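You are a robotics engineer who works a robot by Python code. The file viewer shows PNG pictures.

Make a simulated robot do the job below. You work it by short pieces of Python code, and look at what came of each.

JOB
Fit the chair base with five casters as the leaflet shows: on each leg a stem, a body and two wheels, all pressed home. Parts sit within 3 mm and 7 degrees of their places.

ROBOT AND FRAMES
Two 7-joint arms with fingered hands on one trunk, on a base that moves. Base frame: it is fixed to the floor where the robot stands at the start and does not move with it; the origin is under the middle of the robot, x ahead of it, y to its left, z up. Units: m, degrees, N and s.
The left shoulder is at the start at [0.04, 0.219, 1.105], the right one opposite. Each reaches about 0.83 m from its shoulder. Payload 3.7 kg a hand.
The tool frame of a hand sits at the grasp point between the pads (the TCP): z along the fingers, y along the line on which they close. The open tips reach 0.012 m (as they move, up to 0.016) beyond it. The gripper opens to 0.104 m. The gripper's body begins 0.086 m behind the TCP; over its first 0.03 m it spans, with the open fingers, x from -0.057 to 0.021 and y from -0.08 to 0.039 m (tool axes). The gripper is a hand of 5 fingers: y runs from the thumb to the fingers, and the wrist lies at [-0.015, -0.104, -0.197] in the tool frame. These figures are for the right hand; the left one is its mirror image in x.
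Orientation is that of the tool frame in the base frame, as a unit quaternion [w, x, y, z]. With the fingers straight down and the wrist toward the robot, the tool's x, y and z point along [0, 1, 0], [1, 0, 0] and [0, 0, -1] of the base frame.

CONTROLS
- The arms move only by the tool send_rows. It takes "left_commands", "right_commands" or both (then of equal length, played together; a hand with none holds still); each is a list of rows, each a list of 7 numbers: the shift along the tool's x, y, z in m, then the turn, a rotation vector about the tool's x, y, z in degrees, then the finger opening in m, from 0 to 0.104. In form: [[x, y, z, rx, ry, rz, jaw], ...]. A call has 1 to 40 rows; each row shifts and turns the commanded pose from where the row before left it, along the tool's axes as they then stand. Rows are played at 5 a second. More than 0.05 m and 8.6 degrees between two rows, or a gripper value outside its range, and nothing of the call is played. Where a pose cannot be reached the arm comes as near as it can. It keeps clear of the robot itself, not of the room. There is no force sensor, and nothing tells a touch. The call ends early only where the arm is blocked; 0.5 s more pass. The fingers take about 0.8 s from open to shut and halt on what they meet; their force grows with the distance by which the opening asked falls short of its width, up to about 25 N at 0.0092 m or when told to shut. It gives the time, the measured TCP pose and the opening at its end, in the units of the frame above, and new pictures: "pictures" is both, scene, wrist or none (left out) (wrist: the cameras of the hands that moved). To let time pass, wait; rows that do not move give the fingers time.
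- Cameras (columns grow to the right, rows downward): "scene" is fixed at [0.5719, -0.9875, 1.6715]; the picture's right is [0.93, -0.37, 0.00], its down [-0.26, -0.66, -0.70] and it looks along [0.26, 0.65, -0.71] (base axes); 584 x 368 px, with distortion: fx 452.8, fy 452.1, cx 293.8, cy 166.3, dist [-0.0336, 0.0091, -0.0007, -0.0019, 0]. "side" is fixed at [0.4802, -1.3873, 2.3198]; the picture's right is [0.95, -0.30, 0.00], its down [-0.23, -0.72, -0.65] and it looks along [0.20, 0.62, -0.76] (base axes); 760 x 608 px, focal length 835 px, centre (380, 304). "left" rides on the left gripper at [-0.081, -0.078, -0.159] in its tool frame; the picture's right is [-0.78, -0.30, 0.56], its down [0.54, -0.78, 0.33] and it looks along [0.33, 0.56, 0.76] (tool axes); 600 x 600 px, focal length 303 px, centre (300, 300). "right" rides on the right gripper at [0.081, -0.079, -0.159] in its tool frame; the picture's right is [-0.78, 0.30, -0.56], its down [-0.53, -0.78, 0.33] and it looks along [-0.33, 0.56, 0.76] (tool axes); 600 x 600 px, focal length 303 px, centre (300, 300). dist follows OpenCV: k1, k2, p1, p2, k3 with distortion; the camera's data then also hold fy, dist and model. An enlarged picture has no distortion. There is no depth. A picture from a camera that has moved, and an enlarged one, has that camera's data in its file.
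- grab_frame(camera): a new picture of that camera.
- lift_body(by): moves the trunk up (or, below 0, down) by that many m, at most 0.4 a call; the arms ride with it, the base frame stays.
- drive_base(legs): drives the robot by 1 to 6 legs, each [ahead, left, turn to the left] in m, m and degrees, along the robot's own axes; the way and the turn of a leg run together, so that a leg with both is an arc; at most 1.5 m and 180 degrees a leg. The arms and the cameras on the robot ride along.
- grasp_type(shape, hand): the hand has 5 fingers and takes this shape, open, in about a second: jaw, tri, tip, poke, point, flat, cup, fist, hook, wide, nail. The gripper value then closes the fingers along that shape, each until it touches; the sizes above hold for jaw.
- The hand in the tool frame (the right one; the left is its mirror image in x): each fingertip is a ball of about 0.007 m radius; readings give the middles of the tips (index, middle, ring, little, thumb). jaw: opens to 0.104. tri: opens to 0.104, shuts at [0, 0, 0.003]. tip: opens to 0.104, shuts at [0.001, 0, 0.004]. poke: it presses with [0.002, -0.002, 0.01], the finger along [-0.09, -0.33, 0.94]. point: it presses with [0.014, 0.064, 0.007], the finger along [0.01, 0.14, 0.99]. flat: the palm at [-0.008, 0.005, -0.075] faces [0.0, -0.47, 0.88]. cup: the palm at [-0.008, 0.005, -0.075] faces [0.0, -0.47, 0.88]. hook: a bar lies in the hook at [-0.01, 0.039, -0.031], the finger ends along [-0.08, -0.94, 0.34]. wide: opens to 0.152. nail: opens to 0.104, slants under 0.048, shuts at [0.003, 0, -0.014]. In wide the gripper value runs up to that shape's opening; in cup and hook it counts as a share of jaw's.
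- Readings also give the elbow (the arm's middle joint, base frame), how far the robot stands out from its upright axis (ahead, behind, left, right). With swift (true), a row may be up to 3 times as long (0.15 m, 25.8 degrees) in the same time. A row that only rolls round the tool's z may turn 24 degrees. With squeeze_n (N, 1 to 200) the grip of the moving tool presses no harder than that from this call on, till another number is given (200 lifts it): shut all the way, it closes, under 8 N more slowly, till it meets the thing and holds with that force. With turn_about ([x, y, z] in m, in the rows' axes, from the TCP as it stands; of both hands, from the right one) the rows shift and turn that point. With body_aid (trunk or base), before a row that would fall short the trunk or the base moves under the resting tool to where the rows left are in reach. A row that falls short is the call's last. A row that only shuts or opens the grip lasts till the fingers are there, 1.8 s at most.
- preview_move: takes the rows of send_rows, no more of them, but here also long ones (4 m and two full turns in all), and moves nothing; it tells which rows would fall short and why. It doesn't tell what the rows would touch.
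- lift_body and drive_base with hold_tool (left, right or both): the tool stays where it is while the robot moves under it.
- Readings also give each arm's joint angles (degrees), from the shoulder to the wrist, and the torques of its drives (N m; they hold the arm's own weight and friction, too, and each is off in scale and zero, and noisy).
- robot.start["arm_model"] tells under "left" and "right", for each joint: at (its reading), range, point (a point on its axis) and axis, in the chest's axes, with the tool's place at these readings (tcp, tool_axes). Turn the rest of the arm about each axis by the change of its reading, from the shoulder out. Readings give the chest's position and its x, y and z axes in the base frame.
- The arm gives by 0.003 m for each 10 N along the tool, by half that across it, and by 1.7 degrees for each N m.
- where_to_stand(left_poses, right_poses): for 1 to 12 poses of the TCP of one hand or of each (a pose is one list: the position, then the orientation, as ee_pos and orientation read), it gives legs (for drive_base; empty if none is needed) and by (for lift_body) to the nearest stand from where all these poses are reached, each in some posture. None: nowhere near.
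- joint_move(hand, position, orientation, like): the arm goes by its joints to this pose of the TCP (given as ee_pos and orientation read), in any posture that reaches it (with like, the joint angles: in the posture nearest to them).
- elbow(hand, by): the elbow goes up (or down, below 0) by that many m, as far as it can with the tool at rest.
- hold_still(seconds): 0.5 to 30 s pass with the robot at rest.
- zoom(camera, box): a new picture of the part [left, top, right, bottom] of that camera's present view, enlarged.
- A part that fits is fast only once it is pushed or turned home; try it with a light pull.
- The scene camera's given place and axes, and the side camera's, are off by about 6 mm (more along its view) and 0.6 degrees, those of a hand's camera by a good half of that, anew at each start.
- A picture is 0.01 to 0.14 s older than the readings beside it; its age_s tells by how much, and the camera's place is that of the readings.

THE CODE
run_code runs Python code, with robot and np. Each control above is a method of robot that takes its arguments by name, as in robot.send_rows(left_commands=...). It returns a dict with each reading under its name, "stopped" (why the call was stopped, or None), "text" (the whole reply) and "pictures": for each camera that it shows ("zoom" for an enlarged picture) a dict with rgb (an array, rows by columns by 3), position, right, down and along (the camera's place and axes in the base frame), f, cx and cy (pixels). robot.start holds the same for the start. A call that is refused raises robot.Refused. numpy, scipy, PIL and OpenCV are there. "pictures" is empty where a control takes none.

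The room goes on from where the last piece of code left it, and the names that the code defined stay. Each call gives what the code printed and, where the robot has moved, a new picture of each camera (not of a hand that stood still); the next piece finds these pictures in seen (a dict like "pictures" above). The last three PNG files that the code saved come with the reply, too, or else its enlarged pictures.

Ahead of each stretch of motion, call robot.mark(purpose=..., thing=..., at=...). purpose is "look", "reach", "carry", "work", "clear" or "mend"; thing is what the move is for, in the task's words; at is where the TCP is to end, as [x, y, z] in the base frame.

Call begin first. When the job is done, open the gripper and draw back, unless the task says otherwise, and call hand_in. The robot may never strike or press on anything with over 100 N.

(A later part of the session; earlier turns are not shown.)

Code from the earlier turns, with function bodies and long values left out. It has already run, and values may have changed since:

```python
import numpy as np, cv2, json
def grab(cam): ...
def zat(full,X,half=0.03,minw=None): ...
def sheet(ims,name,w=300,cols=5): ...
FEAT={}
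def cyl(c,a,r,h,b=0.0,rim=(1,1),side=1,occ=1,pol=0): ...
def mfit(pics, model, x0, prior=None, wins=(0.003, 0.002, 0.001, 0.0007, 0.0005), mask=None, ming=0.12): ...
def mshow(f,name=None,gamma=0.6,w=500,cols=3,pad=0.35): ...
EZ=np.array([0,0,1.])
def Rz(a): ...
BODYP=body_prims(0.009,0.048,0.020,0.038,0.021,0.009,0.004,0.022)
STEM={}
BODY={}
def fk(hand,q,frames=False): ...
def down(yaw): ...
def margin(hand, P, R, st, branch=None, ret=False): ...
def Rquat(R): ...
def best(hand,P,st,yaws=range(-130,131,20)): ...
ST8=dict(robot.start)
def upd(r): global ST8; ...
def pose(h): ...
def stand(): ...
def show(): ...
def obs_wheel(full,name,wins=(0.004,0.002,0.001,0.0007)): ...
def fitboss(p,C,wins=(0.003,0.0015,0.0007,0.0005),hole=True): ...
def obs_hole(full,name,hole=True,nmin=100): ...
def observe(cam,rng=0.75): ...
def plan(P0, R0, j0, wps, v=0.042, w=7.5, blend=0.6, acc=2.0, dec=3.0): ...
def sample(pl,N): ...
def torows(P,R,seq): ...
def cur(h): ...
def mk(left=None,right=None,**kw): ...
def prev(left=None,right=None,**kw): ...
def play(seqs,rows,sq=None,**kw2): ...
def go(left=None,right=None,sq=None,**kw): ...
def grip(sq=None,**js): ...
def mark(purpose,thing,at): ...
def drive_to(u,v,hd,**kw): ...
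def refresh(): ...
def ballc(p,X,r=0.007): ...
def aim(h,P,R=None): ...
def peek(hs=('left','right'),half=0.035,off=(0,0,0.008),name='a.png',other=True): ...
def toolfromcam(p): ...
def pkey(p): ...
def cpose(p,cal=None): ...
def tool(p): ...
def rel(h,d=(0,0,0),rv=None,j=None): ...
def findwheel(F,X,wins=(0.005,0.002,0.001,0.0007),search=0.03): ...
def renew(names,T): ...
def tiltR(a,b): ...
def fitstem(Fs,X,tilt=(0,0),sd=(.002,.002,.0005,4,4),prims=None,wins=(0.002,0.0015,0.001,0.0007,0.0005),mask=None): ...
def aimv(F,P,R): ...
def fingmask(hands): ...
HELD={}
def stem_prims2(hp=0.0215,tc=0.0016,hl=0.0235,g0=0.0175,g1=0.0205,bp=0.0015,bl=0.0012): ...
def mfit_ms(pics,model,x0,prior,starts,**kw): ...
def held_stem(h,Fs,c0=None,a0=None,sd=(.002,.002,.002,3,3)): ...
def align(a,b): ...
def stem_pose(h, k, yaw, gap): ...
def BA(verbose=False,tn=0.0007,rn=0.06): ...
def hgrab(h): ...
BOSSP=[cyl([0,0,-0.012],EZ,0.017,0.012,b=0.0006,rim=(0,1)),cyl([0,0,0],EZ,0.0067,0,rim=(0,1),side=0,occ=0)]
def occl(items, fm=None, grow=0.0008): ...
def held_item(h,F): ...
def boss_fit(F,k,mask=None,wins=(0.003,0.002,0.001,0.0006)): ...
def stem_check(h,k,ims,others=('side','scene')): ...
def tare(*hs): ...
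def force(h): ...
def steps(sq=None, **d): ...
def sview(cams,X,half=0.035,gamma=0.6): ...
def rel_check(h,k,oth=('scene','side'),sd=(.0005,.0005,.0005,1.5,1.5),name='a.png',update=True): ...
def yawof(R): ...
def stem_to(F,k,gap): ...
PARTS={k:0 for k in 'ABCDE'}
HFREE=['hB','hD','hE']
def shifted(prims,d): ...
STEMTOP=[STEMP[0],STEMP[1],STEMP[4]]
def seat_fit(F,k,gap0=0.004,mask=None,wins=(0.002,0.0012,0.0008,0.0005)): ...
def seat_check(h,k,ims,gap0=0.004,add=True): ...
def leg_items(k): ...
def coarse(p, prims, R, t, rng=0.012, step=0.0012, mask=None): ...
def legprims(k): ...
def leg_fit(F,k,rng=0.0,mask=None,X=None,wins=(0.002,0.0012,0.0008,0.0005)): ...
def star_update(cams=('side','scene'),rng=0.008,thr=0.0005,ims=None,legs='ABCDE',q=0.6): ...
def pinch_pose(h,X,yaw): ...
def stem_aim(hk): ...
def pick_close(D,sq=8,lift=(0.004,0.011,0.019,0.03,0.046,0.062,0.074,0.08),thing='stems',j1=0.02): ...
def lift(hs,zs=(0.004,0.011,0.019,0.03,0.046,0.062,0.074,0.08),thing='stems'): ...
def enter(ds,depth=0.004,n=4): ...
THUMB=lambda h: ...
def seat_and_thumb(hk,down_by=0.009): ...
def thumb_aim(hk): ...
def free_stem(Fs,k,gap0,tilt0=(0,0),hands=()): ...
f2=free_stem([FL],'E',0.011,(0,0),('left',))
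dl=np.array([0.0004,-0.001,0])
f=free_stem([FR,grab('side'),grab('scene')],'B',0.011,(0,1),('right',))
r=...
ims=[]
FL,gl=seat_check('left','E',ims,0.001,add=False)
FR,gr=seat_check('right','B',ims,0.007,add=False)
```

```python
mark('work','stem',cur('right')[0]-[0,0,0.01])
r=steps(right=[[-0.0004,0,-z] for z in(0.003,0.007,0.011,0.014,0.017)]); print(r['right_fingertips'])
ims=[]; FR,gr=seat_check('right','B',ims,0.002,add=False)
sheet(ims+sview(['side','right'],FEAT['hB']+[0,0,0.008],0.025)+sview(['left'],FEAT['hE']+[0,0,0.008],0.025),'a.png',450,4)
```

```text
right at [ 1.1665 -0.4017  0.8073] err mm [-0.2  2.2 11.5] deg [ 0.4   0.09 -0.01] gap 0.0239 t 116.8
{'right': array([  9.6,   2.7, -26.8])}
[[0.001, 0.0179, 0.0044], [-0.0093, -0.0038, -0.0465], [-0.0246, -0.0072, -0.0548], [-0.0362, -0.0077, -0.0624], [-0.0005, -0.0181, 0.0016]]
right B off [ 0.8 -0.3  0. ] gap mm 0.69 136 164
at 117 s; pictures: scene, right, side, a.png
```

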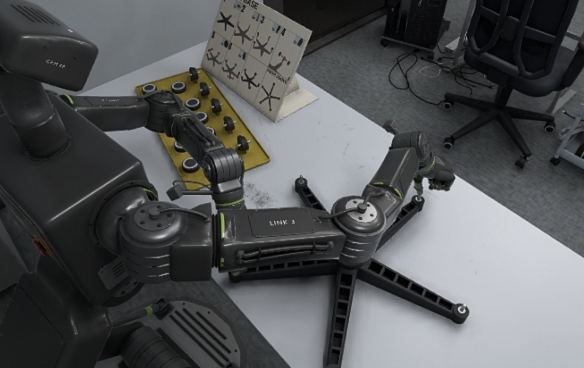

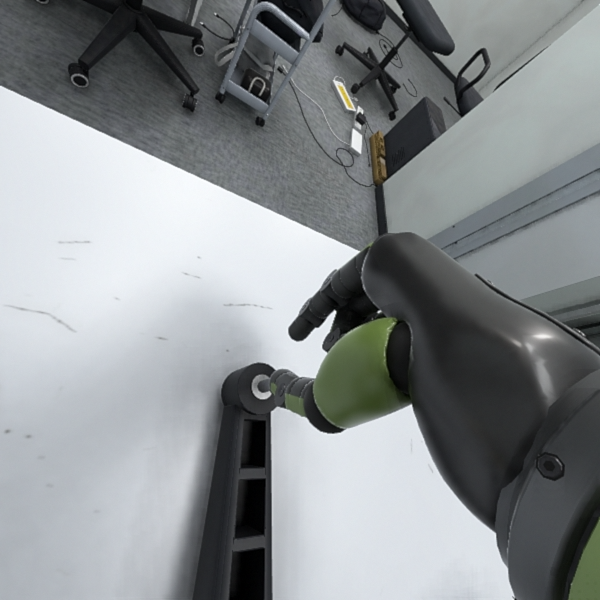

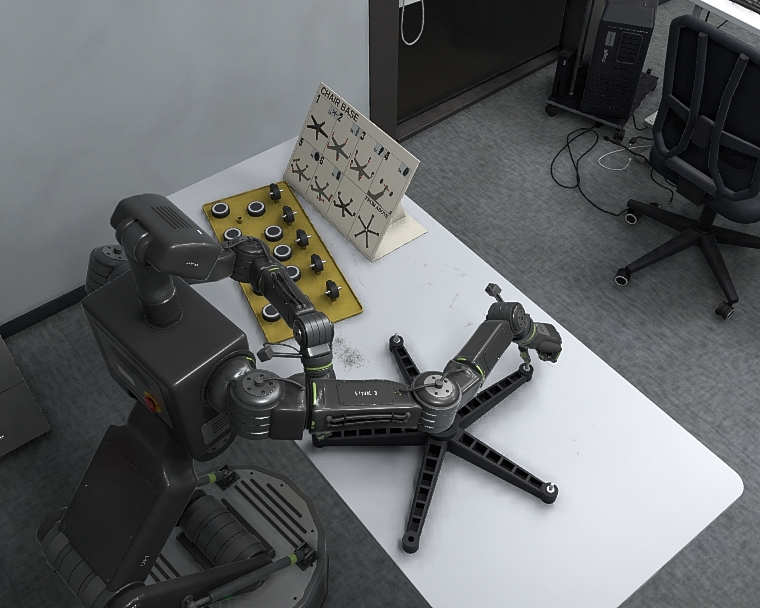

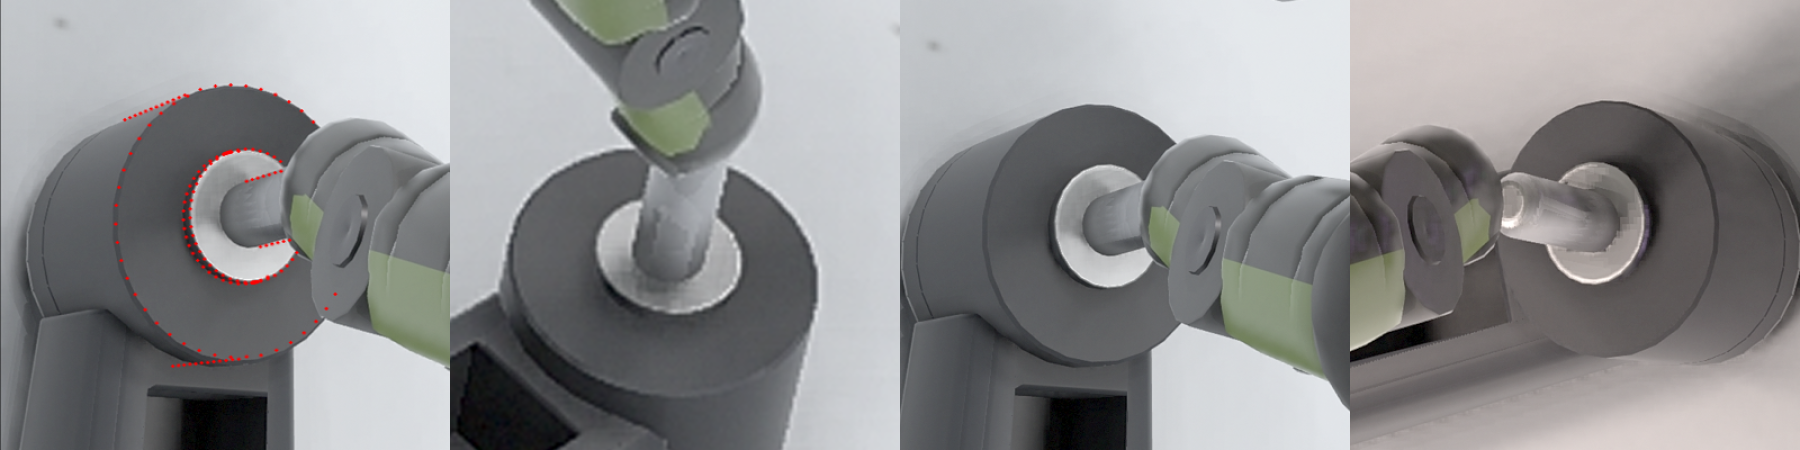

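```python
refresh()
def legdir(k):
    c=np.mean([FEAT['h'+j] for j in 'ABCDE'],0); d=FEAT['h'+k]-c; return np.degrees(np.arctan2(d[1],d[0]))
GB=np.array([0.0015,0,0.039])  # pinch point in the body frame
def body_grip(X,beta,side=1):
    R=down(beta+90*side); return X+Rz(beta)@GB-R@np.array([0,0,0.0035]),R
def both(h,P,R,st): return [int(margin(h,P,R,st,b)) for b in(-1,1)]
st=stand()
print({k:round(legdir(k),1) for k in 'ABCDE'})
for h in('left','right'):
    print(h,'pick',{k:both(h,*body_grip(BODY[k][:3],BODY[k][3]),st) for k in BODY})
    print(h,'pick rev',{k:both(h,*body_grip(BODY[k][:3],BODY[k][3],-1),st) for k in BODY})
    print(h,'place',{k:both(h,*body_grip(FEAT['h'+k]+[0,0,0.01],legdir(k)),st) for k in 'ABCDE'})
    print(h,'place rev',{k:both(h,*body_grip(FEAT['h'+k]+[0,0,0.01],legdir(k),-1),st) for k in 'ABCDE'})
for y in(30,50,70): print('s0',y,margin('right',*pinch_pose('right',STEM[0],y),st,1,True))
for y in(-60,-30,0,30,60): print('D',y,margin('right',FEAT['hD']+[0,0,0.03],down(y),st,1,True))
```

```text
{'A': np.float64(93.0), 'B': np.float64(21.0), 'C': np.float64(-51.0), 'D': np.float64(-123.0), 'E': np.float64(164.9)}
left pick {0: [39, 30], 1: [47, 35], 2: [62, 14], 3: [46, 25], 4: [-99, -99]}
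left pick rev {0: [1, 9], 1: [-99, -99], 2: [-99, -99], 3: [-99, -99], 4: [-99, -99]}
left place {'A': [-99, -99], 'B': [-99, -99], 'C': [-99, -99], 'D': [-99, -99], 'E': [19, 19]}
left place rev {'A': [28, 28], 'B': [-99, -99], 'C': [-99, -99], 'D': [-99, -99], 'E': [-13, -13]}
right pick {0: [12, 12], 1: [-99, -99], 2: [-99, -99], 3: [-99, -99], 4: [-99, -99]}
right pick rev {0: [-99, -99], 1: [-99, -99], 2: [-99, -99], 3: [-99, -99], 4: [-99, -99]}
right place {'A': [19, 20], 'B': [-99, -99], 'C': [52, 36], 'D': [-4, -4], 'E': [10, 10]}
right place rev {'A': [34, 34], 'B': [-99, -99], 'C': [-99, -99], 'D': [33, 33], 'E': [-99, -99]}
s0 30 (np.float64(21.338371768039025), array([  76.8402,   -1.6616, -102.9926,  101.5794, -141.2268,   90.7432,  -73.2541]))
s0 50 (np.float64(24.39547897833117), array([  87.9611,    1.3955, -112.9457,  105.8119, -138.2376,   69.6953,  -80.9683]))
s0 70 (np.float64(26.571981197985963), array([  92.9851,    4.8138, -117.9056,  106.3524, -137.428 ,   50.6635,  -95.9023]))
D -60 (np.float64(-1.3472542287946112), array([ 165.063 ,   54.8135,  132.0951,  145.3473, -147.0496,   62.7684,  -11.188 ]))
D -30 (np.float64(-1.7160182711230618), array([123.1853,  29.7929, 127.6213, 145.716 , 157.2796,  63.9503,  33.3526]))
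D 0 (np.float64(4.924927675034837), array([123.1849,  36.1231, 117.8255, 139.0751, 128.8547,  72.8833,  19.2294]))
D 30 (np.float64(15.358070446142392), array([ -49.4994,   21.9762,   67.9278,  128.6419, -104.7966,   76.7413,  151.3088]))
D 60 (np.float64(24.490013005787944), array([107.6198,  33.9195, 113.691 , 117.717 ,  91.255 ,  90.51  ,  -0.9603]))
at 117 s; pictures: none, as the robot has not moved
```

```python
Pr,Rr_=pinch_pose('right',STEM[0],62); Pl,Rl=body_grip(BODY[3][:3],BODY[3][3])
L=[rel('left',(0,0,0.04),j=0.025),(np.array([0.68,-0.28,0.885]),down(-75),0.03),(np.array([0.70,0.05,0.89]),down(-25),0.04),(Pl+[-0.005,-0.02,0.1],Rl,0.04),(Pl+[0,0,0.045],Rl,0.04),(Pl,Rl,0.038)]
Rr=[rel('right',(0,0,0.05),j=0.025),(np.array([1.08,-0.37,0.885]),down(12),0.03),(Pr+[0.03,-0.02,0.09],Rr_,0.03),(Pr+[0,0,0.04],Rr_,0.03),(Pr,Rr_,0.03)]
r=prev(L,Rr,dec=6)
if 'every row' in r['text']:
    mark('reach','stem',Pr); r=go(L,Rr,dec=6); show()
    D=stem_aim({'right':0})
    ims=[]
    for k in 'ABCE':
        f=seat_fit(grab('side'),k,0.001); print(k,f['x'][2]*1000,f['n'],f['N']); ims+=mshow(f,w=300)
    sheet(ims,'b.png',300,4)
```

```text
25 rows: every row is in reach
left fingertips at the last pose, as now bent (base frame): [[0.762, 0.274, 0.782], [0.74, 0.281, 0.833], [0.735, 0.296, 0.842], [0.731, 0.308, 0.847], [0.728, 0.27, 0.783]]
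right fingertips at the last pose, as now bent (base frame): [[0.683, -0.076, 0.779], [0.682, -0.099, 0.83], [0.695, -0.109, 0.838], [0.704, -0.115, 0.845], [0.668, -0.108, 0.781]]
left at [0.7461 0.2723 0.7857] err mm [ 1.2  1.4 -2.3] deg [-0.08 -0.09 -0.28] gap 0.0376 t 122.8
right at [ 0.6757 -0.0925  0.7833] err mm [-1.  -0.9  0.8] deg [-0.03 -0.11  0.12] gap 0.0291 t 122.8
left [0.7461 0.2723 0.7857] yaw 7.7 z [ 0.002 -0.001 -1.   ] gap 0.0376 q [66.8, 52.8, -72.2, 60.2, 90.1, -46.7, -19.5]
right [ 0.6757 -0.0925  0.7833] yaw 62.1 z [ 0.002 -0.    -1.   ] gap 0.0291 q [73.2, 9.1, -98.0, 108.4, -144.9, 72.8, -105.9]
t 122.8 chest [0.3896, -0.3682, 1.1034]
right wn0(-0.5,-0.7) wn1(-0.6,-0.9) wf1(-0.6,-0.8) wn2(-0.4,-0.4) wf2(-0.3,-0.3) wf3(0.1,0.2)
right stem [ 0.6762 -0.0913  0.7697 -1.7917  0.334 ] [ 0.2 -0.  -0.2] 151 214 move [ 1.   0.1 -0.1]
A -0.3157487414206966 145 283
B 2.6735374713029345 176 284
C 0.2667546046346009 181 284
E 0.521318587253713 174 284
at 123 s; pictures: scene, right, left, side, a.png, b.png
```

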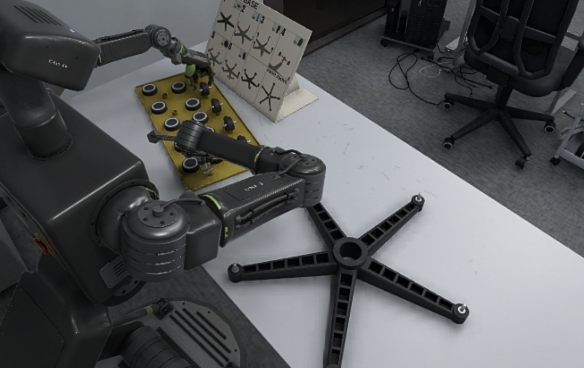

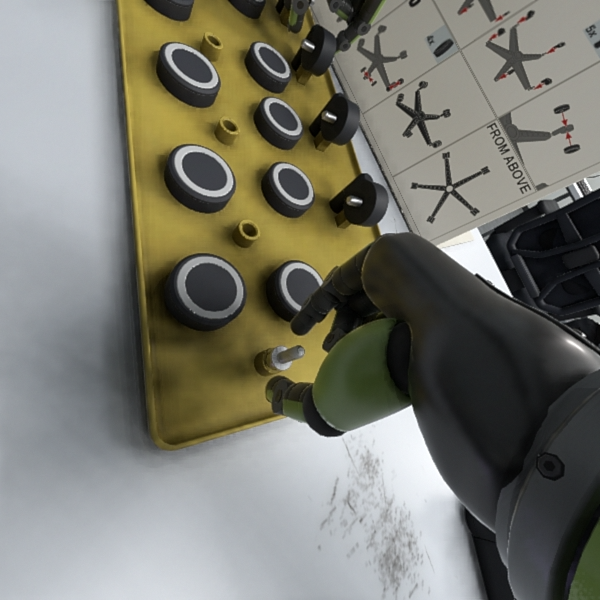

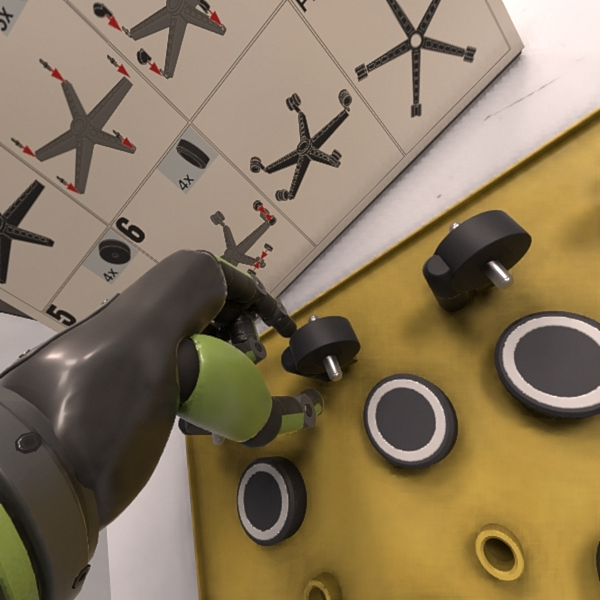

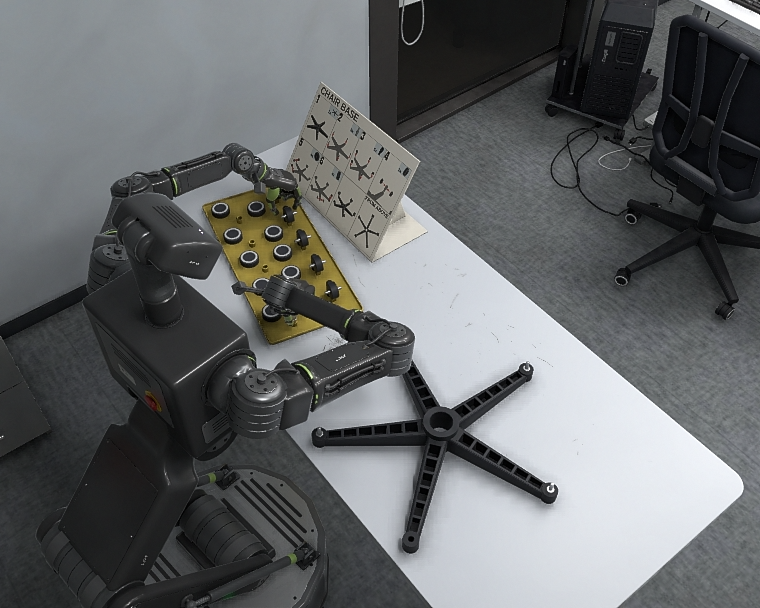

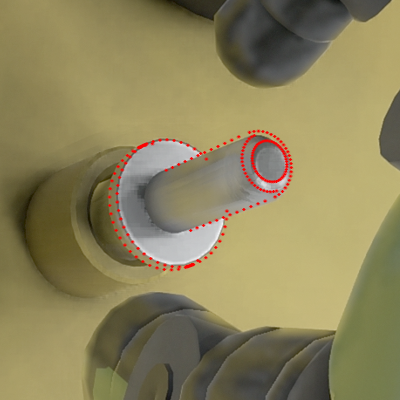

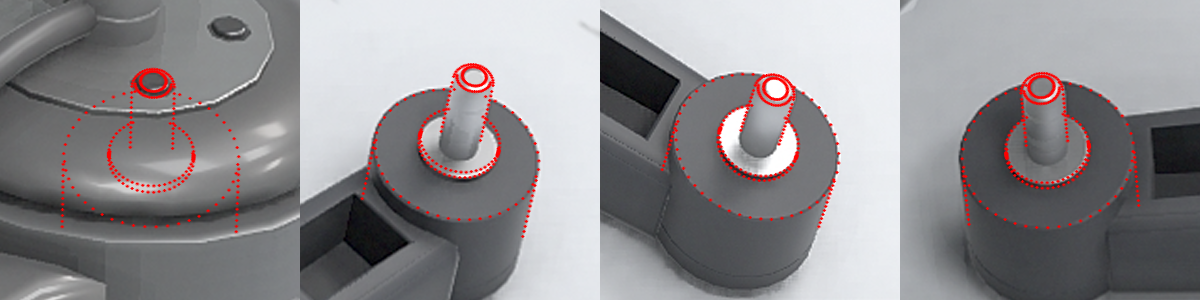

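```python
ims=[]
for c in('scene','side'):
    for k in 'BCE': ims+=sview([c],FEAT['h'+k]+[0,0,0.008],0.024,gamma=0.5)
sheet(ims,'a.png',450,3)
for c in('scene','side'):
    for k in 'BCE':
        X=FEAT['h'+k]; p=zat(grab(c),X+[0,0,0.012],0.03)
        f1=mfit([p],lambda x:(BOSSP[:1],np.eye(3),np.r_[x,X[2]]),X[:2],[.002,.002],mask=occl(leg_items(k),grow=0.002),wins=(0.002,0.001,0.0006),ming=0.06)
        Y=np.r_[f1['x'],X[2]]; col=[cyl([0,0,0.0019],EZ,0.008,0,rim=(0,1),side=0,occ=0),shifted(STEMTOP,[0,0,0.0019])[0]]
        f2=mfit(pics=[p],model=lambda x:(col,np.eye(3),Y+[0,0,x[0]]),x0=[0.0008],prior=[.003],wins=(0.0015,0.001,0.0006))
        print(c,k,round(f2['x'][0]*1000,2),f2['n'],f2['N'])
def body_fit(Fs,X,beta,tilt=(0,0),sd=(.002,.002,.0004,2,.2,.2),mask=None,wins=(0.003,0.002,0.001,0.0007,0.0005),starts=None):
    C=X+Rz(beta)@[0.014,0,0.03]; pics=[p for p in(zat(F,C,0.045) for F in Fs) if p is not None]
    model=lambda x:(BODYP,tiltR(x[4],x[5])@Rz(x[3]),x[:3])
    return mfit_ms(pics,model,np.r_[X,beta,tilt],sd,starts or [np.zeros(6)],mask=mask,wins=wins,ming=0.08)
FL=hgrab('left');observe('left',0.42);BA();refresh(); P,R=tool(FL)
f=body_fit([FL],BODY[3][:3],BODY[3][3],mask=fingmask([(P,R,ST8['left_fingertips'],[0,4])])); mshow(f,'b.png',w=600,pad=0.3,gamma=0.5)
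print(f['x'],BODY[3],f['n'],f['N']); Pt,Rt=body_grip(f['x'][:3],f['x'][3]); print((Pt-P)*1000,yawof(Rt)-yawof(R))
```

```text
scene B 0.64 85 114
scene C 0.45 75 114
scene E -0.85 44 114
side B 1.58 75 114
side C 0.24 72 114
side E -0.82 56 114
left wf3(-0.2,-0.4) wf4(-0.1,-0.3)
[  0.7455   0.2725   0.7444 -82.3109   0.009    0.1057] [  0.7447   0.2724   0.7453 -82.0162] 170 227
[ 0.3121 -2.3059  0.3365] -0.17396805603794974
at 123 s; pictures: a.png, b.png
```

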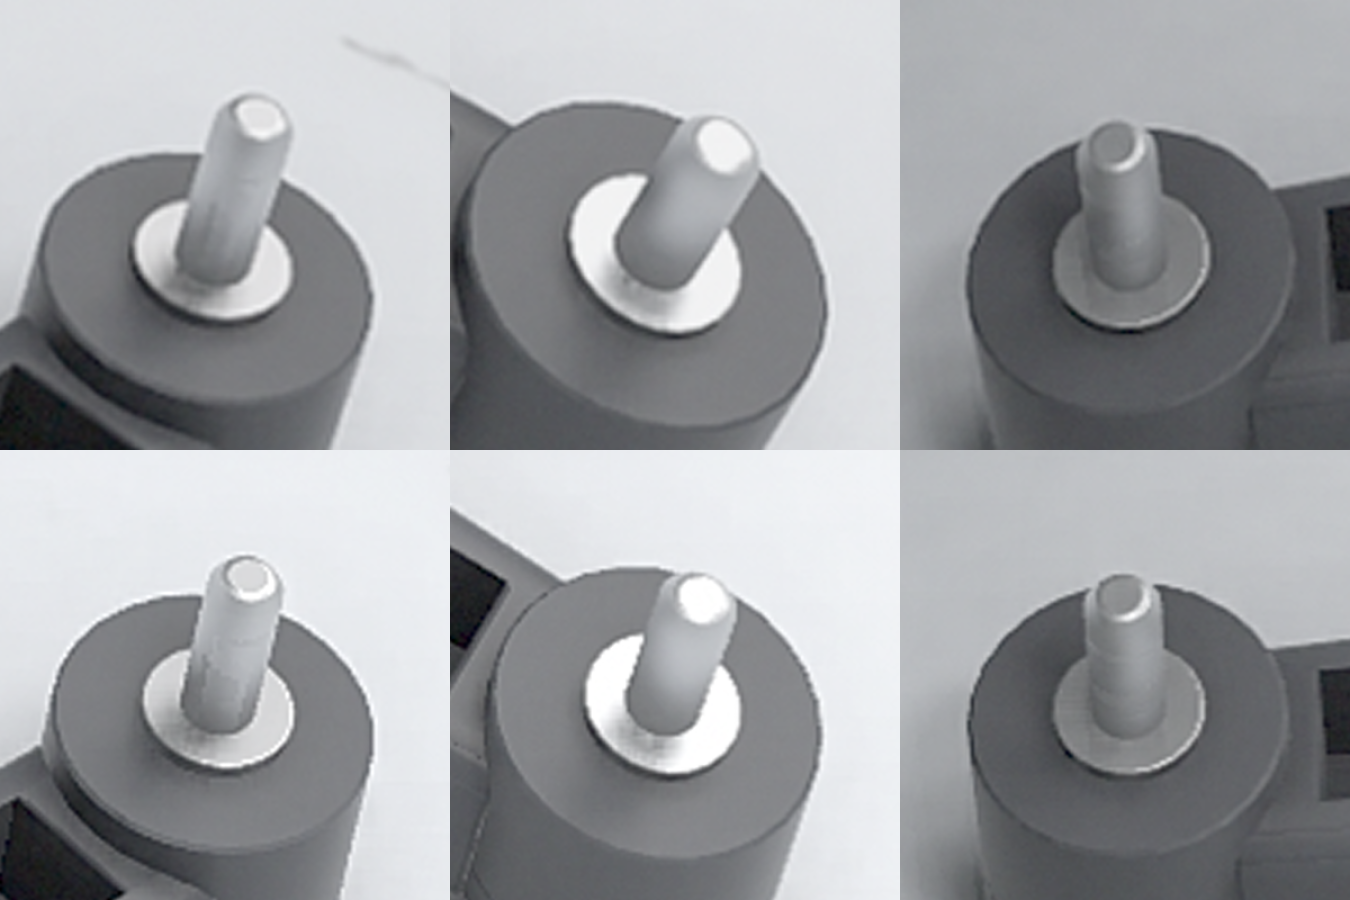

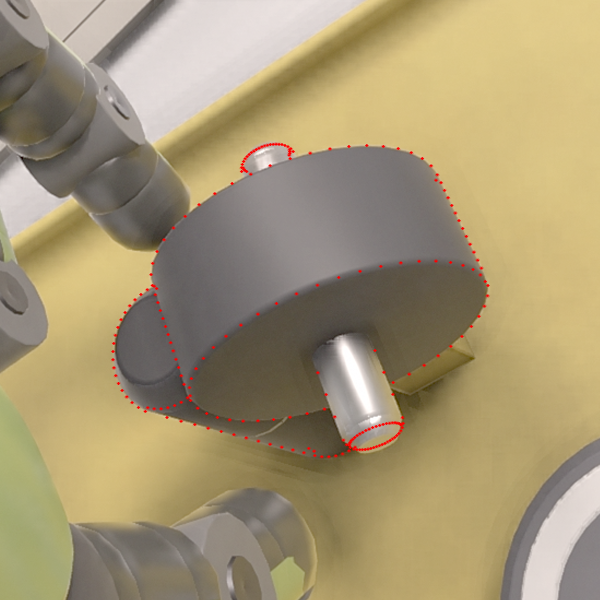

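```python
r=pick_close({'right':np.array([0.001,0.0003,0])})
assert 0.0015<r['right_finger_gap']<0.008
r=lift(['right'],zs=(0.004,0.011,0.019,0.03,0.046,0.062,0.072),thing='stem'); FR=hgrab('right'); observe('right',0.42);BA()
c,a,f=held_stem('right',[FR,hgrab('left')][:1],np.array([0.0008,0,0.012]),sd=(.001,.001,.0003,2,2)); HELD['right']=(c,a); mshow(f,'a.png',w=400,pad=0.15)
for y in(10,30,50,70,90):
    Pr,Rr_=stem_pose('right','D',y,0.005)
    Rr=[(np.array([0.78,-0.3,0.875]),down((62+y)/2),0),(Pr+[0.01,0.04,0.05],Rr_,0),(Pr+[0,0,0.022],Rr_,0),(Pr,Rr_,0)]
    print(y,robot.preview_move(right_commands=mk(None,Rr,dec=6)[1]['right'])['text'][:260].split('\n')[0])
```

```text
right at [ 0.6779 -0.0916  0.782 ] err mm [ 0.2 -0.3 -0.5] deg [-0.03 -0.11  0.12] gap 0.0026 t 125.1
right [[0.0012, 0.0092, 0.0043], [0.0004, -0.009, 0.0033]]
right at [ 0.6775 -0.092   0.8557] err mm [-0.2 -0.7  1.2] deg [-0.06 -0.22  0.12] gap 0.0019 t 127.0
right wn0(0.5,0.6) wf0(0.7,0.5) wn1(0.4,1.0) wf1(0.7,1.2) wn2(0.3,1.6) wf2(0.8,1.6)
right collar in tool [ 1.46  0.2  12.06] axis [ 0.001  0.028 -1.   ] tip [ 1.43 -0.44 35.05] 228 242
10 right hand would fall short: row 8, 9, 10, 11, 12, 13, 14, 15, 16, 17, 18 (row 8: joint 4 at its end (1 is at the shoulder); short by 0.02 m and 1.0 degrees; another posture of the arm reaches the last pose; with body_aid the robot looks for a place from which
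30 right hand would fall short: row 8, 9, 10, 11, 12, 13, 14, 15, 16, 17, 18 (row 8: joint 4 at its end (1 is at the shoulder); short by 0.012 m and 1.0 degrees; another posture of the arm reaches the last pose; with body_aid the robot looks for a place from whic
50 right hand would fall short: row 9, 10, 11, 12, 13, 14, 15, 16 (row 9: joint 4 at its end (1 is at the shoulder); short by 0.031 m and 1.0 degrees; another posture of the arm reaches the last pose; with body_aid the robot looks for a place from which the rows 
70 every row is in reach
90 right hand would fall short: row 10, 11, 12, 13, 14, 15, 16, 17, 18, 19 (row 10: joint 7 at its end (1 is at the shoulder); short by 0.028 m and 1.0 degrees; another posture of the arm reaches the last pose; with body_aid the robot looks for a place from which
at 127 s; pictures: scene, right, side, a.png
```

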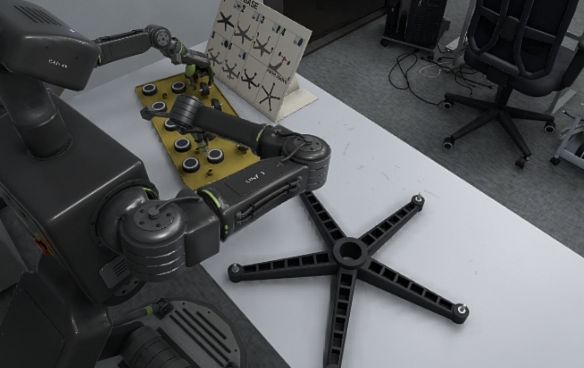

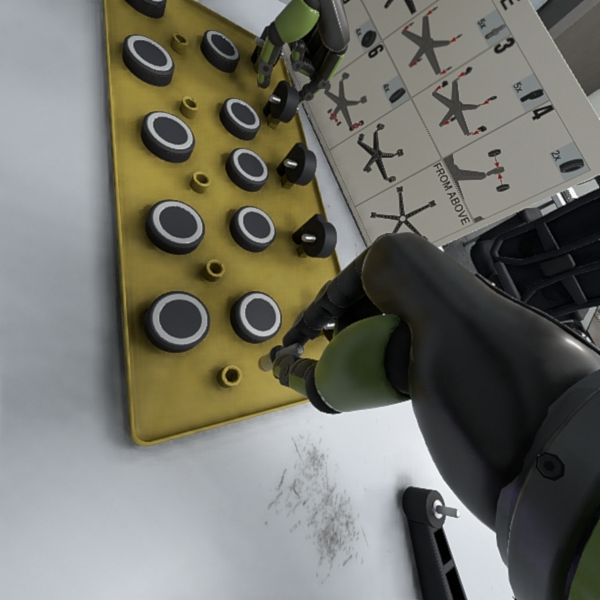

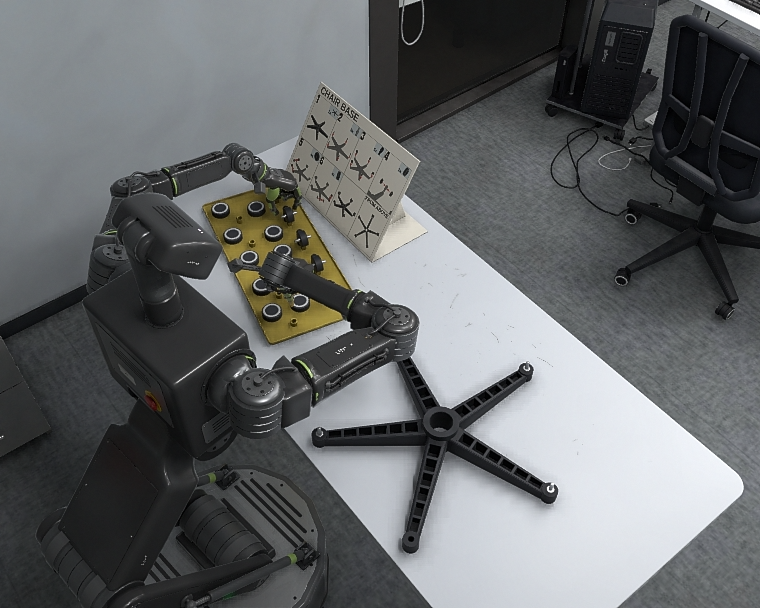

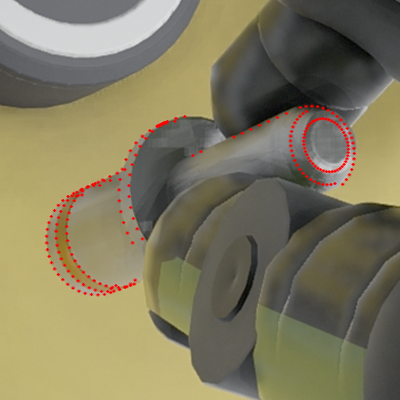

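```python
opts={}
for y in(40,55,65):
    Pr,Rr_=stem_pose('right','D',y,0.005)
    Rr=[(np.array([0.84,-0.27,0.875]),down(58),0),(np.array([0.88,-0.55,0.875]),down(y-5),0),(Pr+[0.025,0.02,0.05],Rr_,0),(Pr+[0,0,0.022],Rr_,0),(Pr,Rr_,0)]
    t=robot.preview_move(right_commands=mk(None,Rr,dec=6,blend=0.9)[1]['right'])['text']; print(y,t[:160].split('\n')[0])
    if 'every row' in t: opts[y]=Rr
y=min(opts,key=lambda y:abs(y-54)); Rr=opts[y]; mark('carry','stem',Rr[-1][0])
r=go(None,Rr,dec=6,blend=0.9); show()
FR,dr=rel_check('right','D',oth=(),sd=(.0002,.0002,.0001,.5,.5),name='a.png',update=False)
sheet(sview(['side','scene'],FEAT['hD']+[0,0,0.02],0.04),'b.png',400,2)
```

```text
40 every row is in reach
55 right hand would fall short: row 14, 15, 16, 17, 18, 19 (row 14: joint 7 at its end (1 is at the shoulder); short by 0.012 m and 1.0 degrees; another posture of
65 every row is in reach
right at [ 0.7625 -0.7178  0.8145] err mm [-0.2  0.4 -1.6] deg [0.04 0.04 0.29] gap 0.0013 t 135.2
left [0.7466 0.2715 0.7873] yaw 7.7 z [ 0.001  0.002 -1.   ] gap 0.0376 q [66.4, 52.5, -72.1, 59.6, 90.4, -46.4, -20.1]
right [ 0.7625 -0.7178  0.8145] yaw 65.3 z [ 0.01   0.026 -1.   ] gap 0.0013 q [2.4, 128.0, -81.1, 115.9, -142.0, -40.2, -155.2]
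t 135.2 chest [0.3903, -0.3712, 1.1087]
right D boss seen off [-1.4  0.1  0. ] 68 90
right collar in tool [ 1.89 -0.39 12.03] axis [-0.01   0.054 -0.998] tip [ 2.13 -1.63 34.99] 209 232
right tip - bore [-0.3 -0.5  3.5] axis [0.021 0.018 1.   ] tool-cmd [ 0.6  0.1 -1.5]
at 135 s; pictures: scene, right, side, a.png, b.png
```

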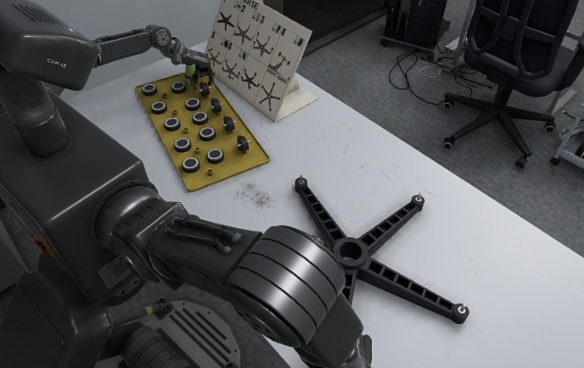

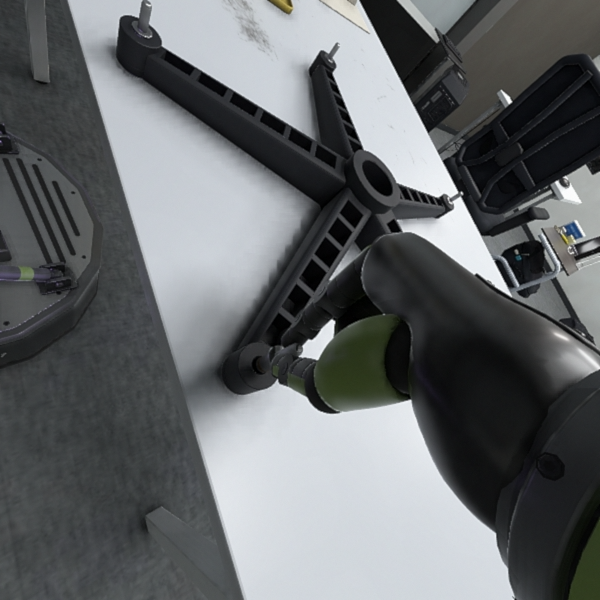

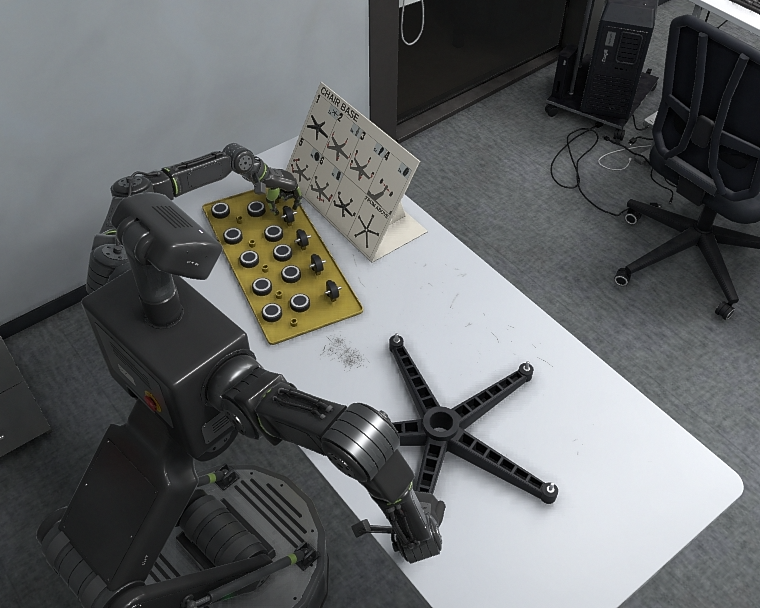

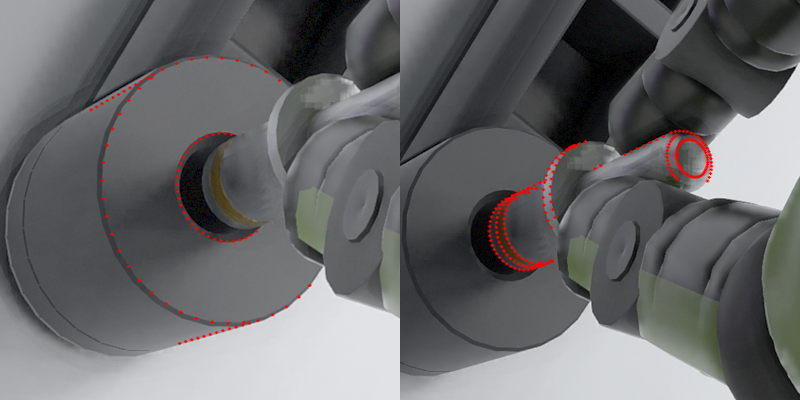

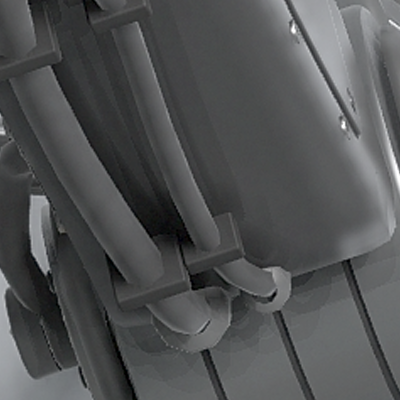

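```python
mark('work','stem',cur('right')[0]-[0,0,0.018])
r=enter({'right':np.array([-0.0002,-0.0004,0.0036])},depth=0.0045)
sheet(sview(['right'],FEAT['hD']+[0,0,0.012],0.028),'a.png',450,3)
```

```text
right at [ 0.7635 -0.7181  0.8076] err mm [ 0.6 -0.3 -0.4] deg [-0.07  0.07  0.15] gap 0.0013 t 136.5
{'right': array([-0.9, -0.1,  0. ])}
at 136 s; pictures: scene, right, side, a.png
```

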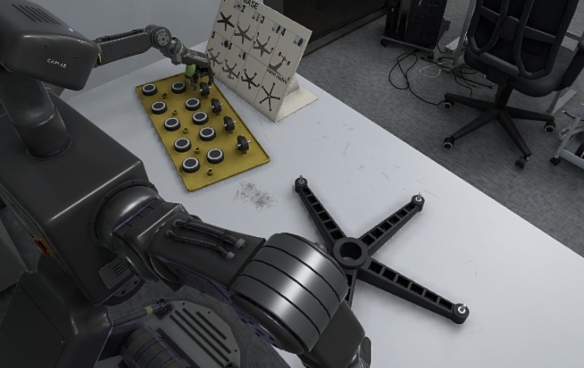

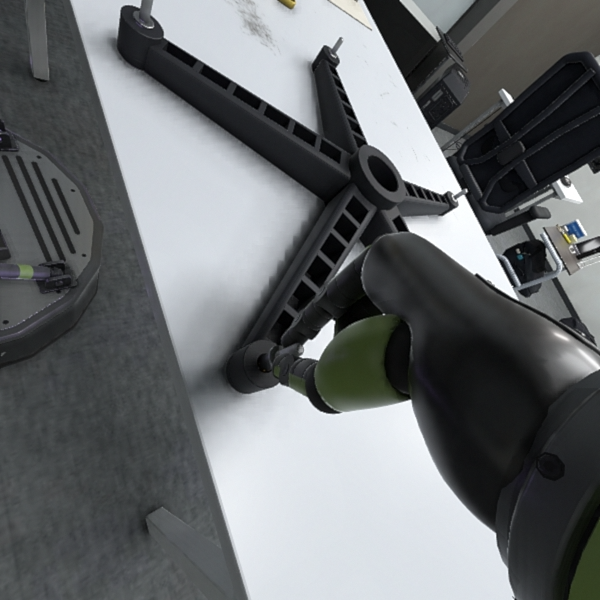

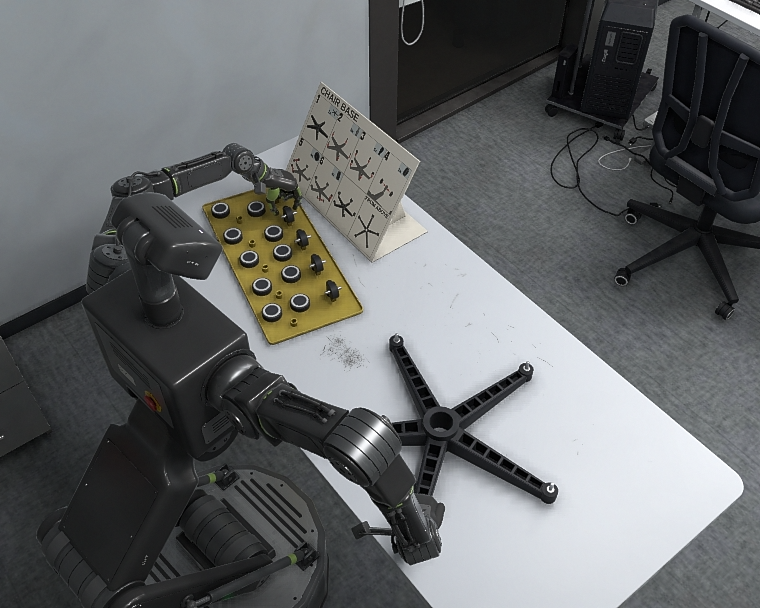

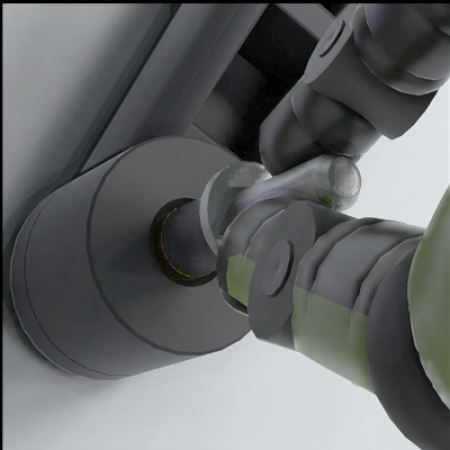

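```python
r=steps(right=[[0,0,-z] for z in(0.004,0.008,0.011,0.013)]); r=grip(right=0.02)
h='right';k='D'; P,R=cur(h); R2=down(yawof(R)); pin=P+R@np.array([0.0019,-0.0004,0.012])
Pt=np.r_[pin[:2],FEAT['hD'][2]+0.035]-R2@THUMB(h)
r=go(None,[(np.r_[P[:2],Pt[2]+0.004],R2,0.02),(Pt+[0,0,0.004],R2,0.02),(Pt,R2,0.02)],v=0.012,blend=0.3,acc=1,dec=2)
PARTS['D']=1; HFREE.remove('hD'); D=thumb_aim({'right':'D'})
```

```text
right at [ 0.7613 -0.7169  0.7977] err mm [-1.6  0.9  2.7] deg [ 0.02 -0.07  0.15] gap 0.0013 t 137.6
{'right': array([-0.2,  0.3, -5.5])}
right at [ 0.7635 -0.7176  0.7951] err mm [0.6 0.2 0.1] deg [ 0.02 -0.07  0.15] gap 0.0218 t 138.9
right at [ 0.7682 -0.7011  0.821 ] err mm [-0.4  0.4 -0.3] deg [ 0.22 -0.05  0.18] gap 0.0213 t 140.4
right D off [0.2 0.8 0. ] gap mm 9.38 126 180
right thumb->pin [-0.2  0.2 -4.2] thumb [-0.0002, -0.018, 0.0031]
at 140 s; pictures: scene, right, side, a.png
```

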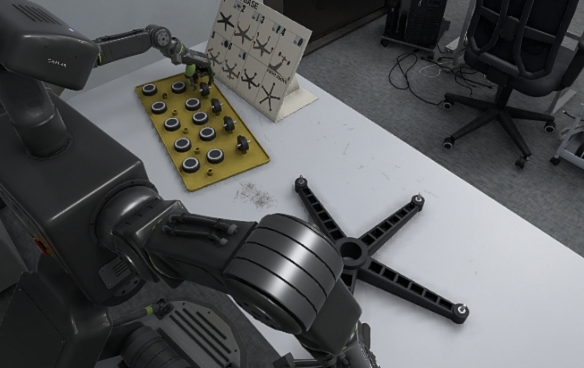

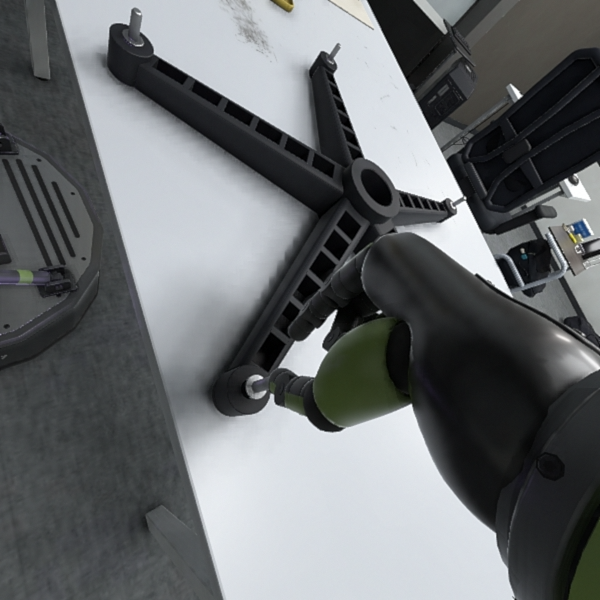

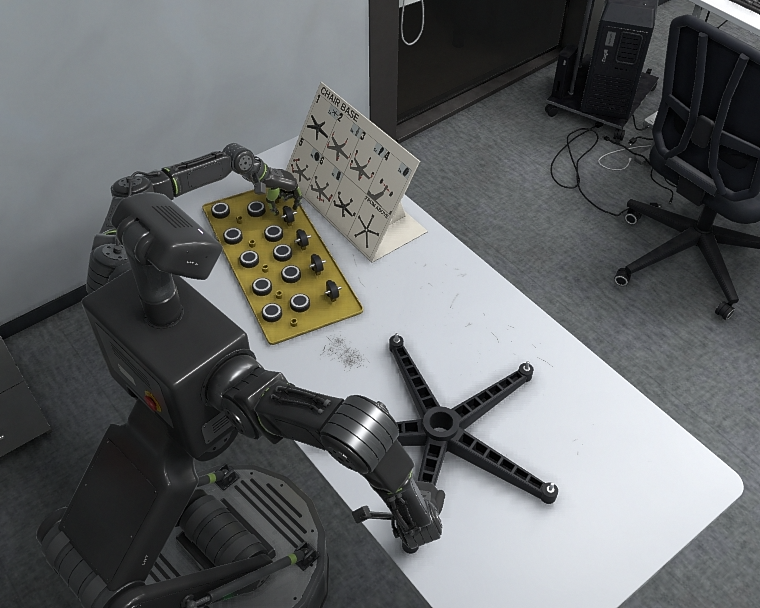

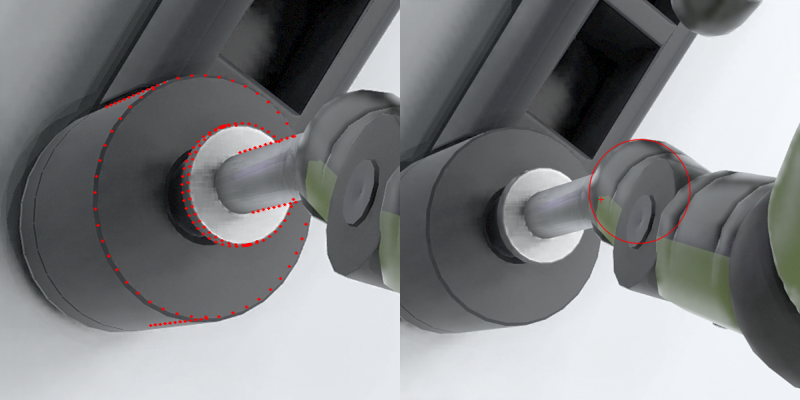

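```python
tare('right'); mark('work','stem',cur('right')[0]-[0,0,0.012])
r=steps(right=[[0,0,-z] for z in(0.003,0.007,0.011,0.015,0.019,0.022,0.024)]); print(r['right_fingertips'])
ims=[]; FR,gr=seat_check('right','D',ims,0.001,add=False)
sheet(ims+sview(['right'],FEAT['hD']+[0,0,0.008],0.025),'a.png',450,4)
```

```text
right at [ 0.7678 -0.7007  0.808 ] err mm [-0.8  0.8 10.7] deg [-0.63 -0.21  0.04] gap 0.0208 t 142.1
{'right': array([ -0. ,   3.1, -18.7])}
[[-0.0001, 0.0168, 0.0039], [-0.0078, -0.0024, -0.0472], [-0.0254, -0.0066, -0.0553], [-0.0364, -0.0092, -0.0619], [-0.0006, -0.018, 0.0026]]
right D off [-0.8  0.1  0. ] gap mm 1.12 103 164
at 142 s; pictures: scene, right, side, a.png
```

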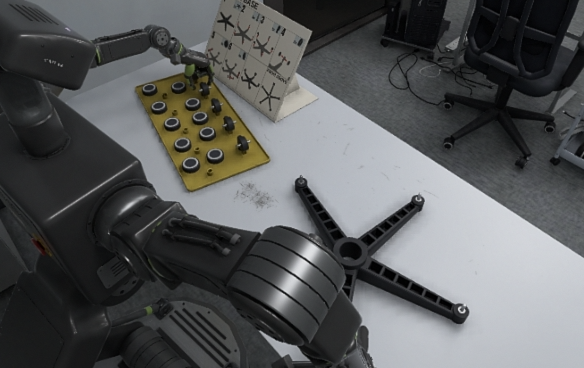

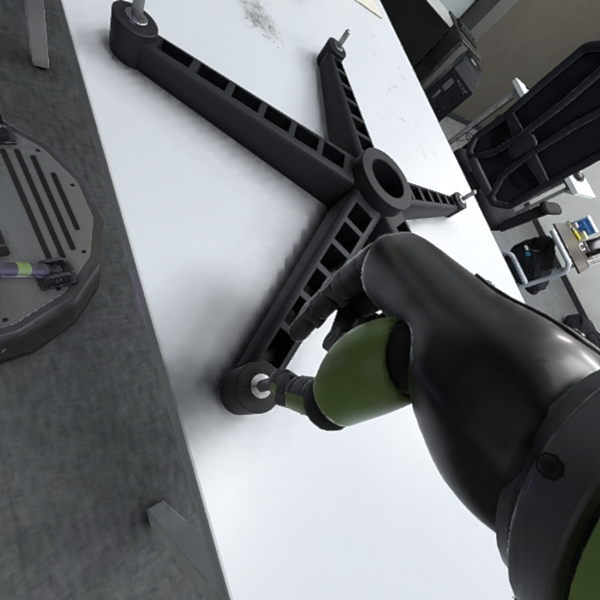

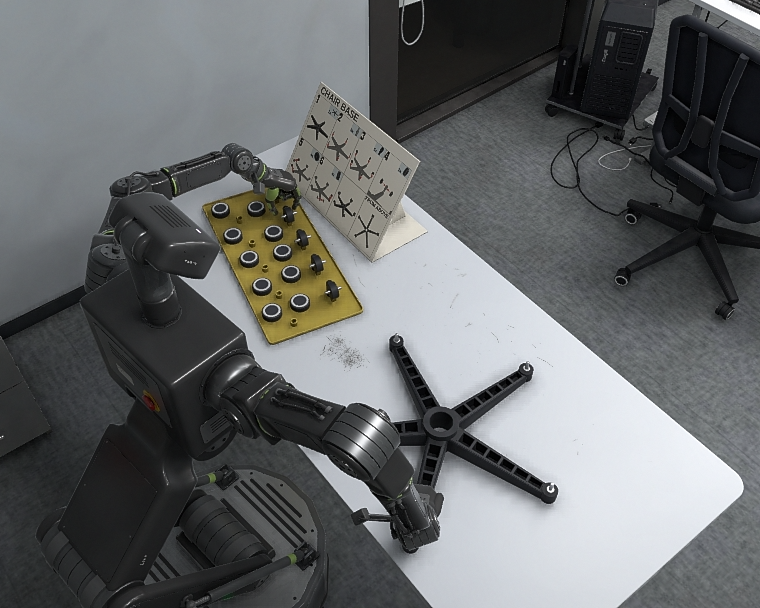

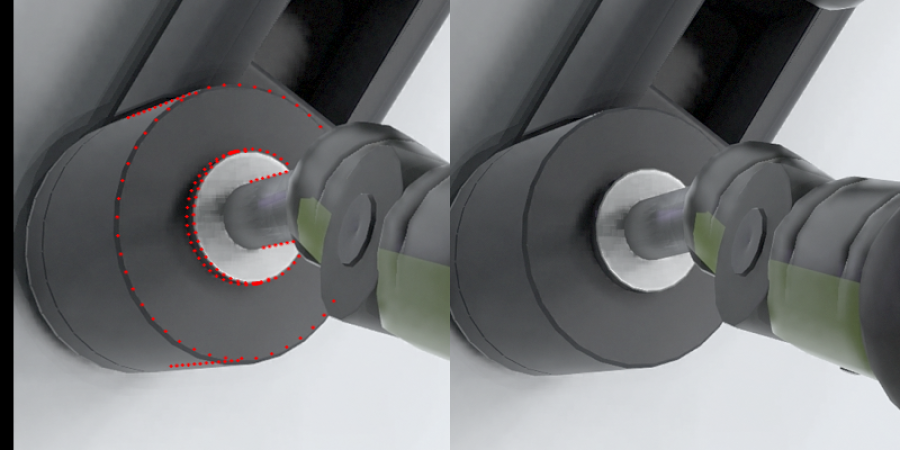

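```python
mark('clear','stem',cur('right')[0]+[0.03,0.02,0.13])
r=go(None,[rel('right',(0,0,0.04),j=0.025),rel('right',(0.04,0.02,0.14),j=0.04)],v=0.035)
refresh(); Pr,Rr_=body_grip(BODY[0][:3],BODY[0][3]); st=stand()
m,q=margin('right',Pr+[0,0,0.13],Rr_,st,-1,True); print(m,q,margin('right',Pr,Rr_,st,-1,True),ST8['right_joint angles'])
def jpath(h,q1,n=12):
    q0=np.array(ST8[h+'_joint angles']); Rc=np.array(ST8['chest axes']).T; c=np.array(ST8['chest position'])
    for t in np.linspace(0,1,n):
        P,R=fk(h,q0+(q1-q0)*t); print((Rc@P+c).round(3),(Rc@R)[:,2].round(2))
jpath('right',q)
```

```text
right at [ 0.8081 -0.6806  0.9381] err mm [-0.5  0.9  0.8] deg [-0.02 -0.11  0.04] gap 0.0384 t 144.0
13.722018639828292 [ 91.9756  -9.278  -91.1538  72.4564  56.0504 -96.2459  99.7755] (np.float64(12.730121055591127), array([ 70.6279, -10.2699, -88.6169,  67.2145,  34.0211, -92.2139,  97.8423])) [5.5, 146.7, -66.8, 118.7, -154.5, -45.7, -125.5]
[ 0.807 -0.681  0.94 ] [ 0.  0. -1.]
[ 0.855 -0.618  0.958] [-0.04  0.59 -0.81]
[ 0.917 -0.586  1.   ] [ 0.05  0.96 -0.26]
[ 0.981 -0.589  1.036] [0.2  0.9  0.39]
[ 1.042 -0.605  1.037] [0.38 0.43 0.82]
[ 1.093 -0.599  1.   ] [ 0.55 -0.16  0.82]
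[ 1.126 -0.547  0.943] [ 0.68 -0.58  0.45]
[ 1.129 -0.448  0.893] [ 0.72 -0.69 -0.07]
[ 1.095 -0.32   0.869] [ 0.63 -0.56 -0.54]
[ 1.02  -0.193  0.872] [ 0.44 -0.32 -0.84]
[ 0.913 -0.09   0.893] [ 0.21 -0.12 -0.97]
[ 0.787 -0.027  0.918] [-0. -0. -1.]
at 144 s; pictures: scene, right, side
```

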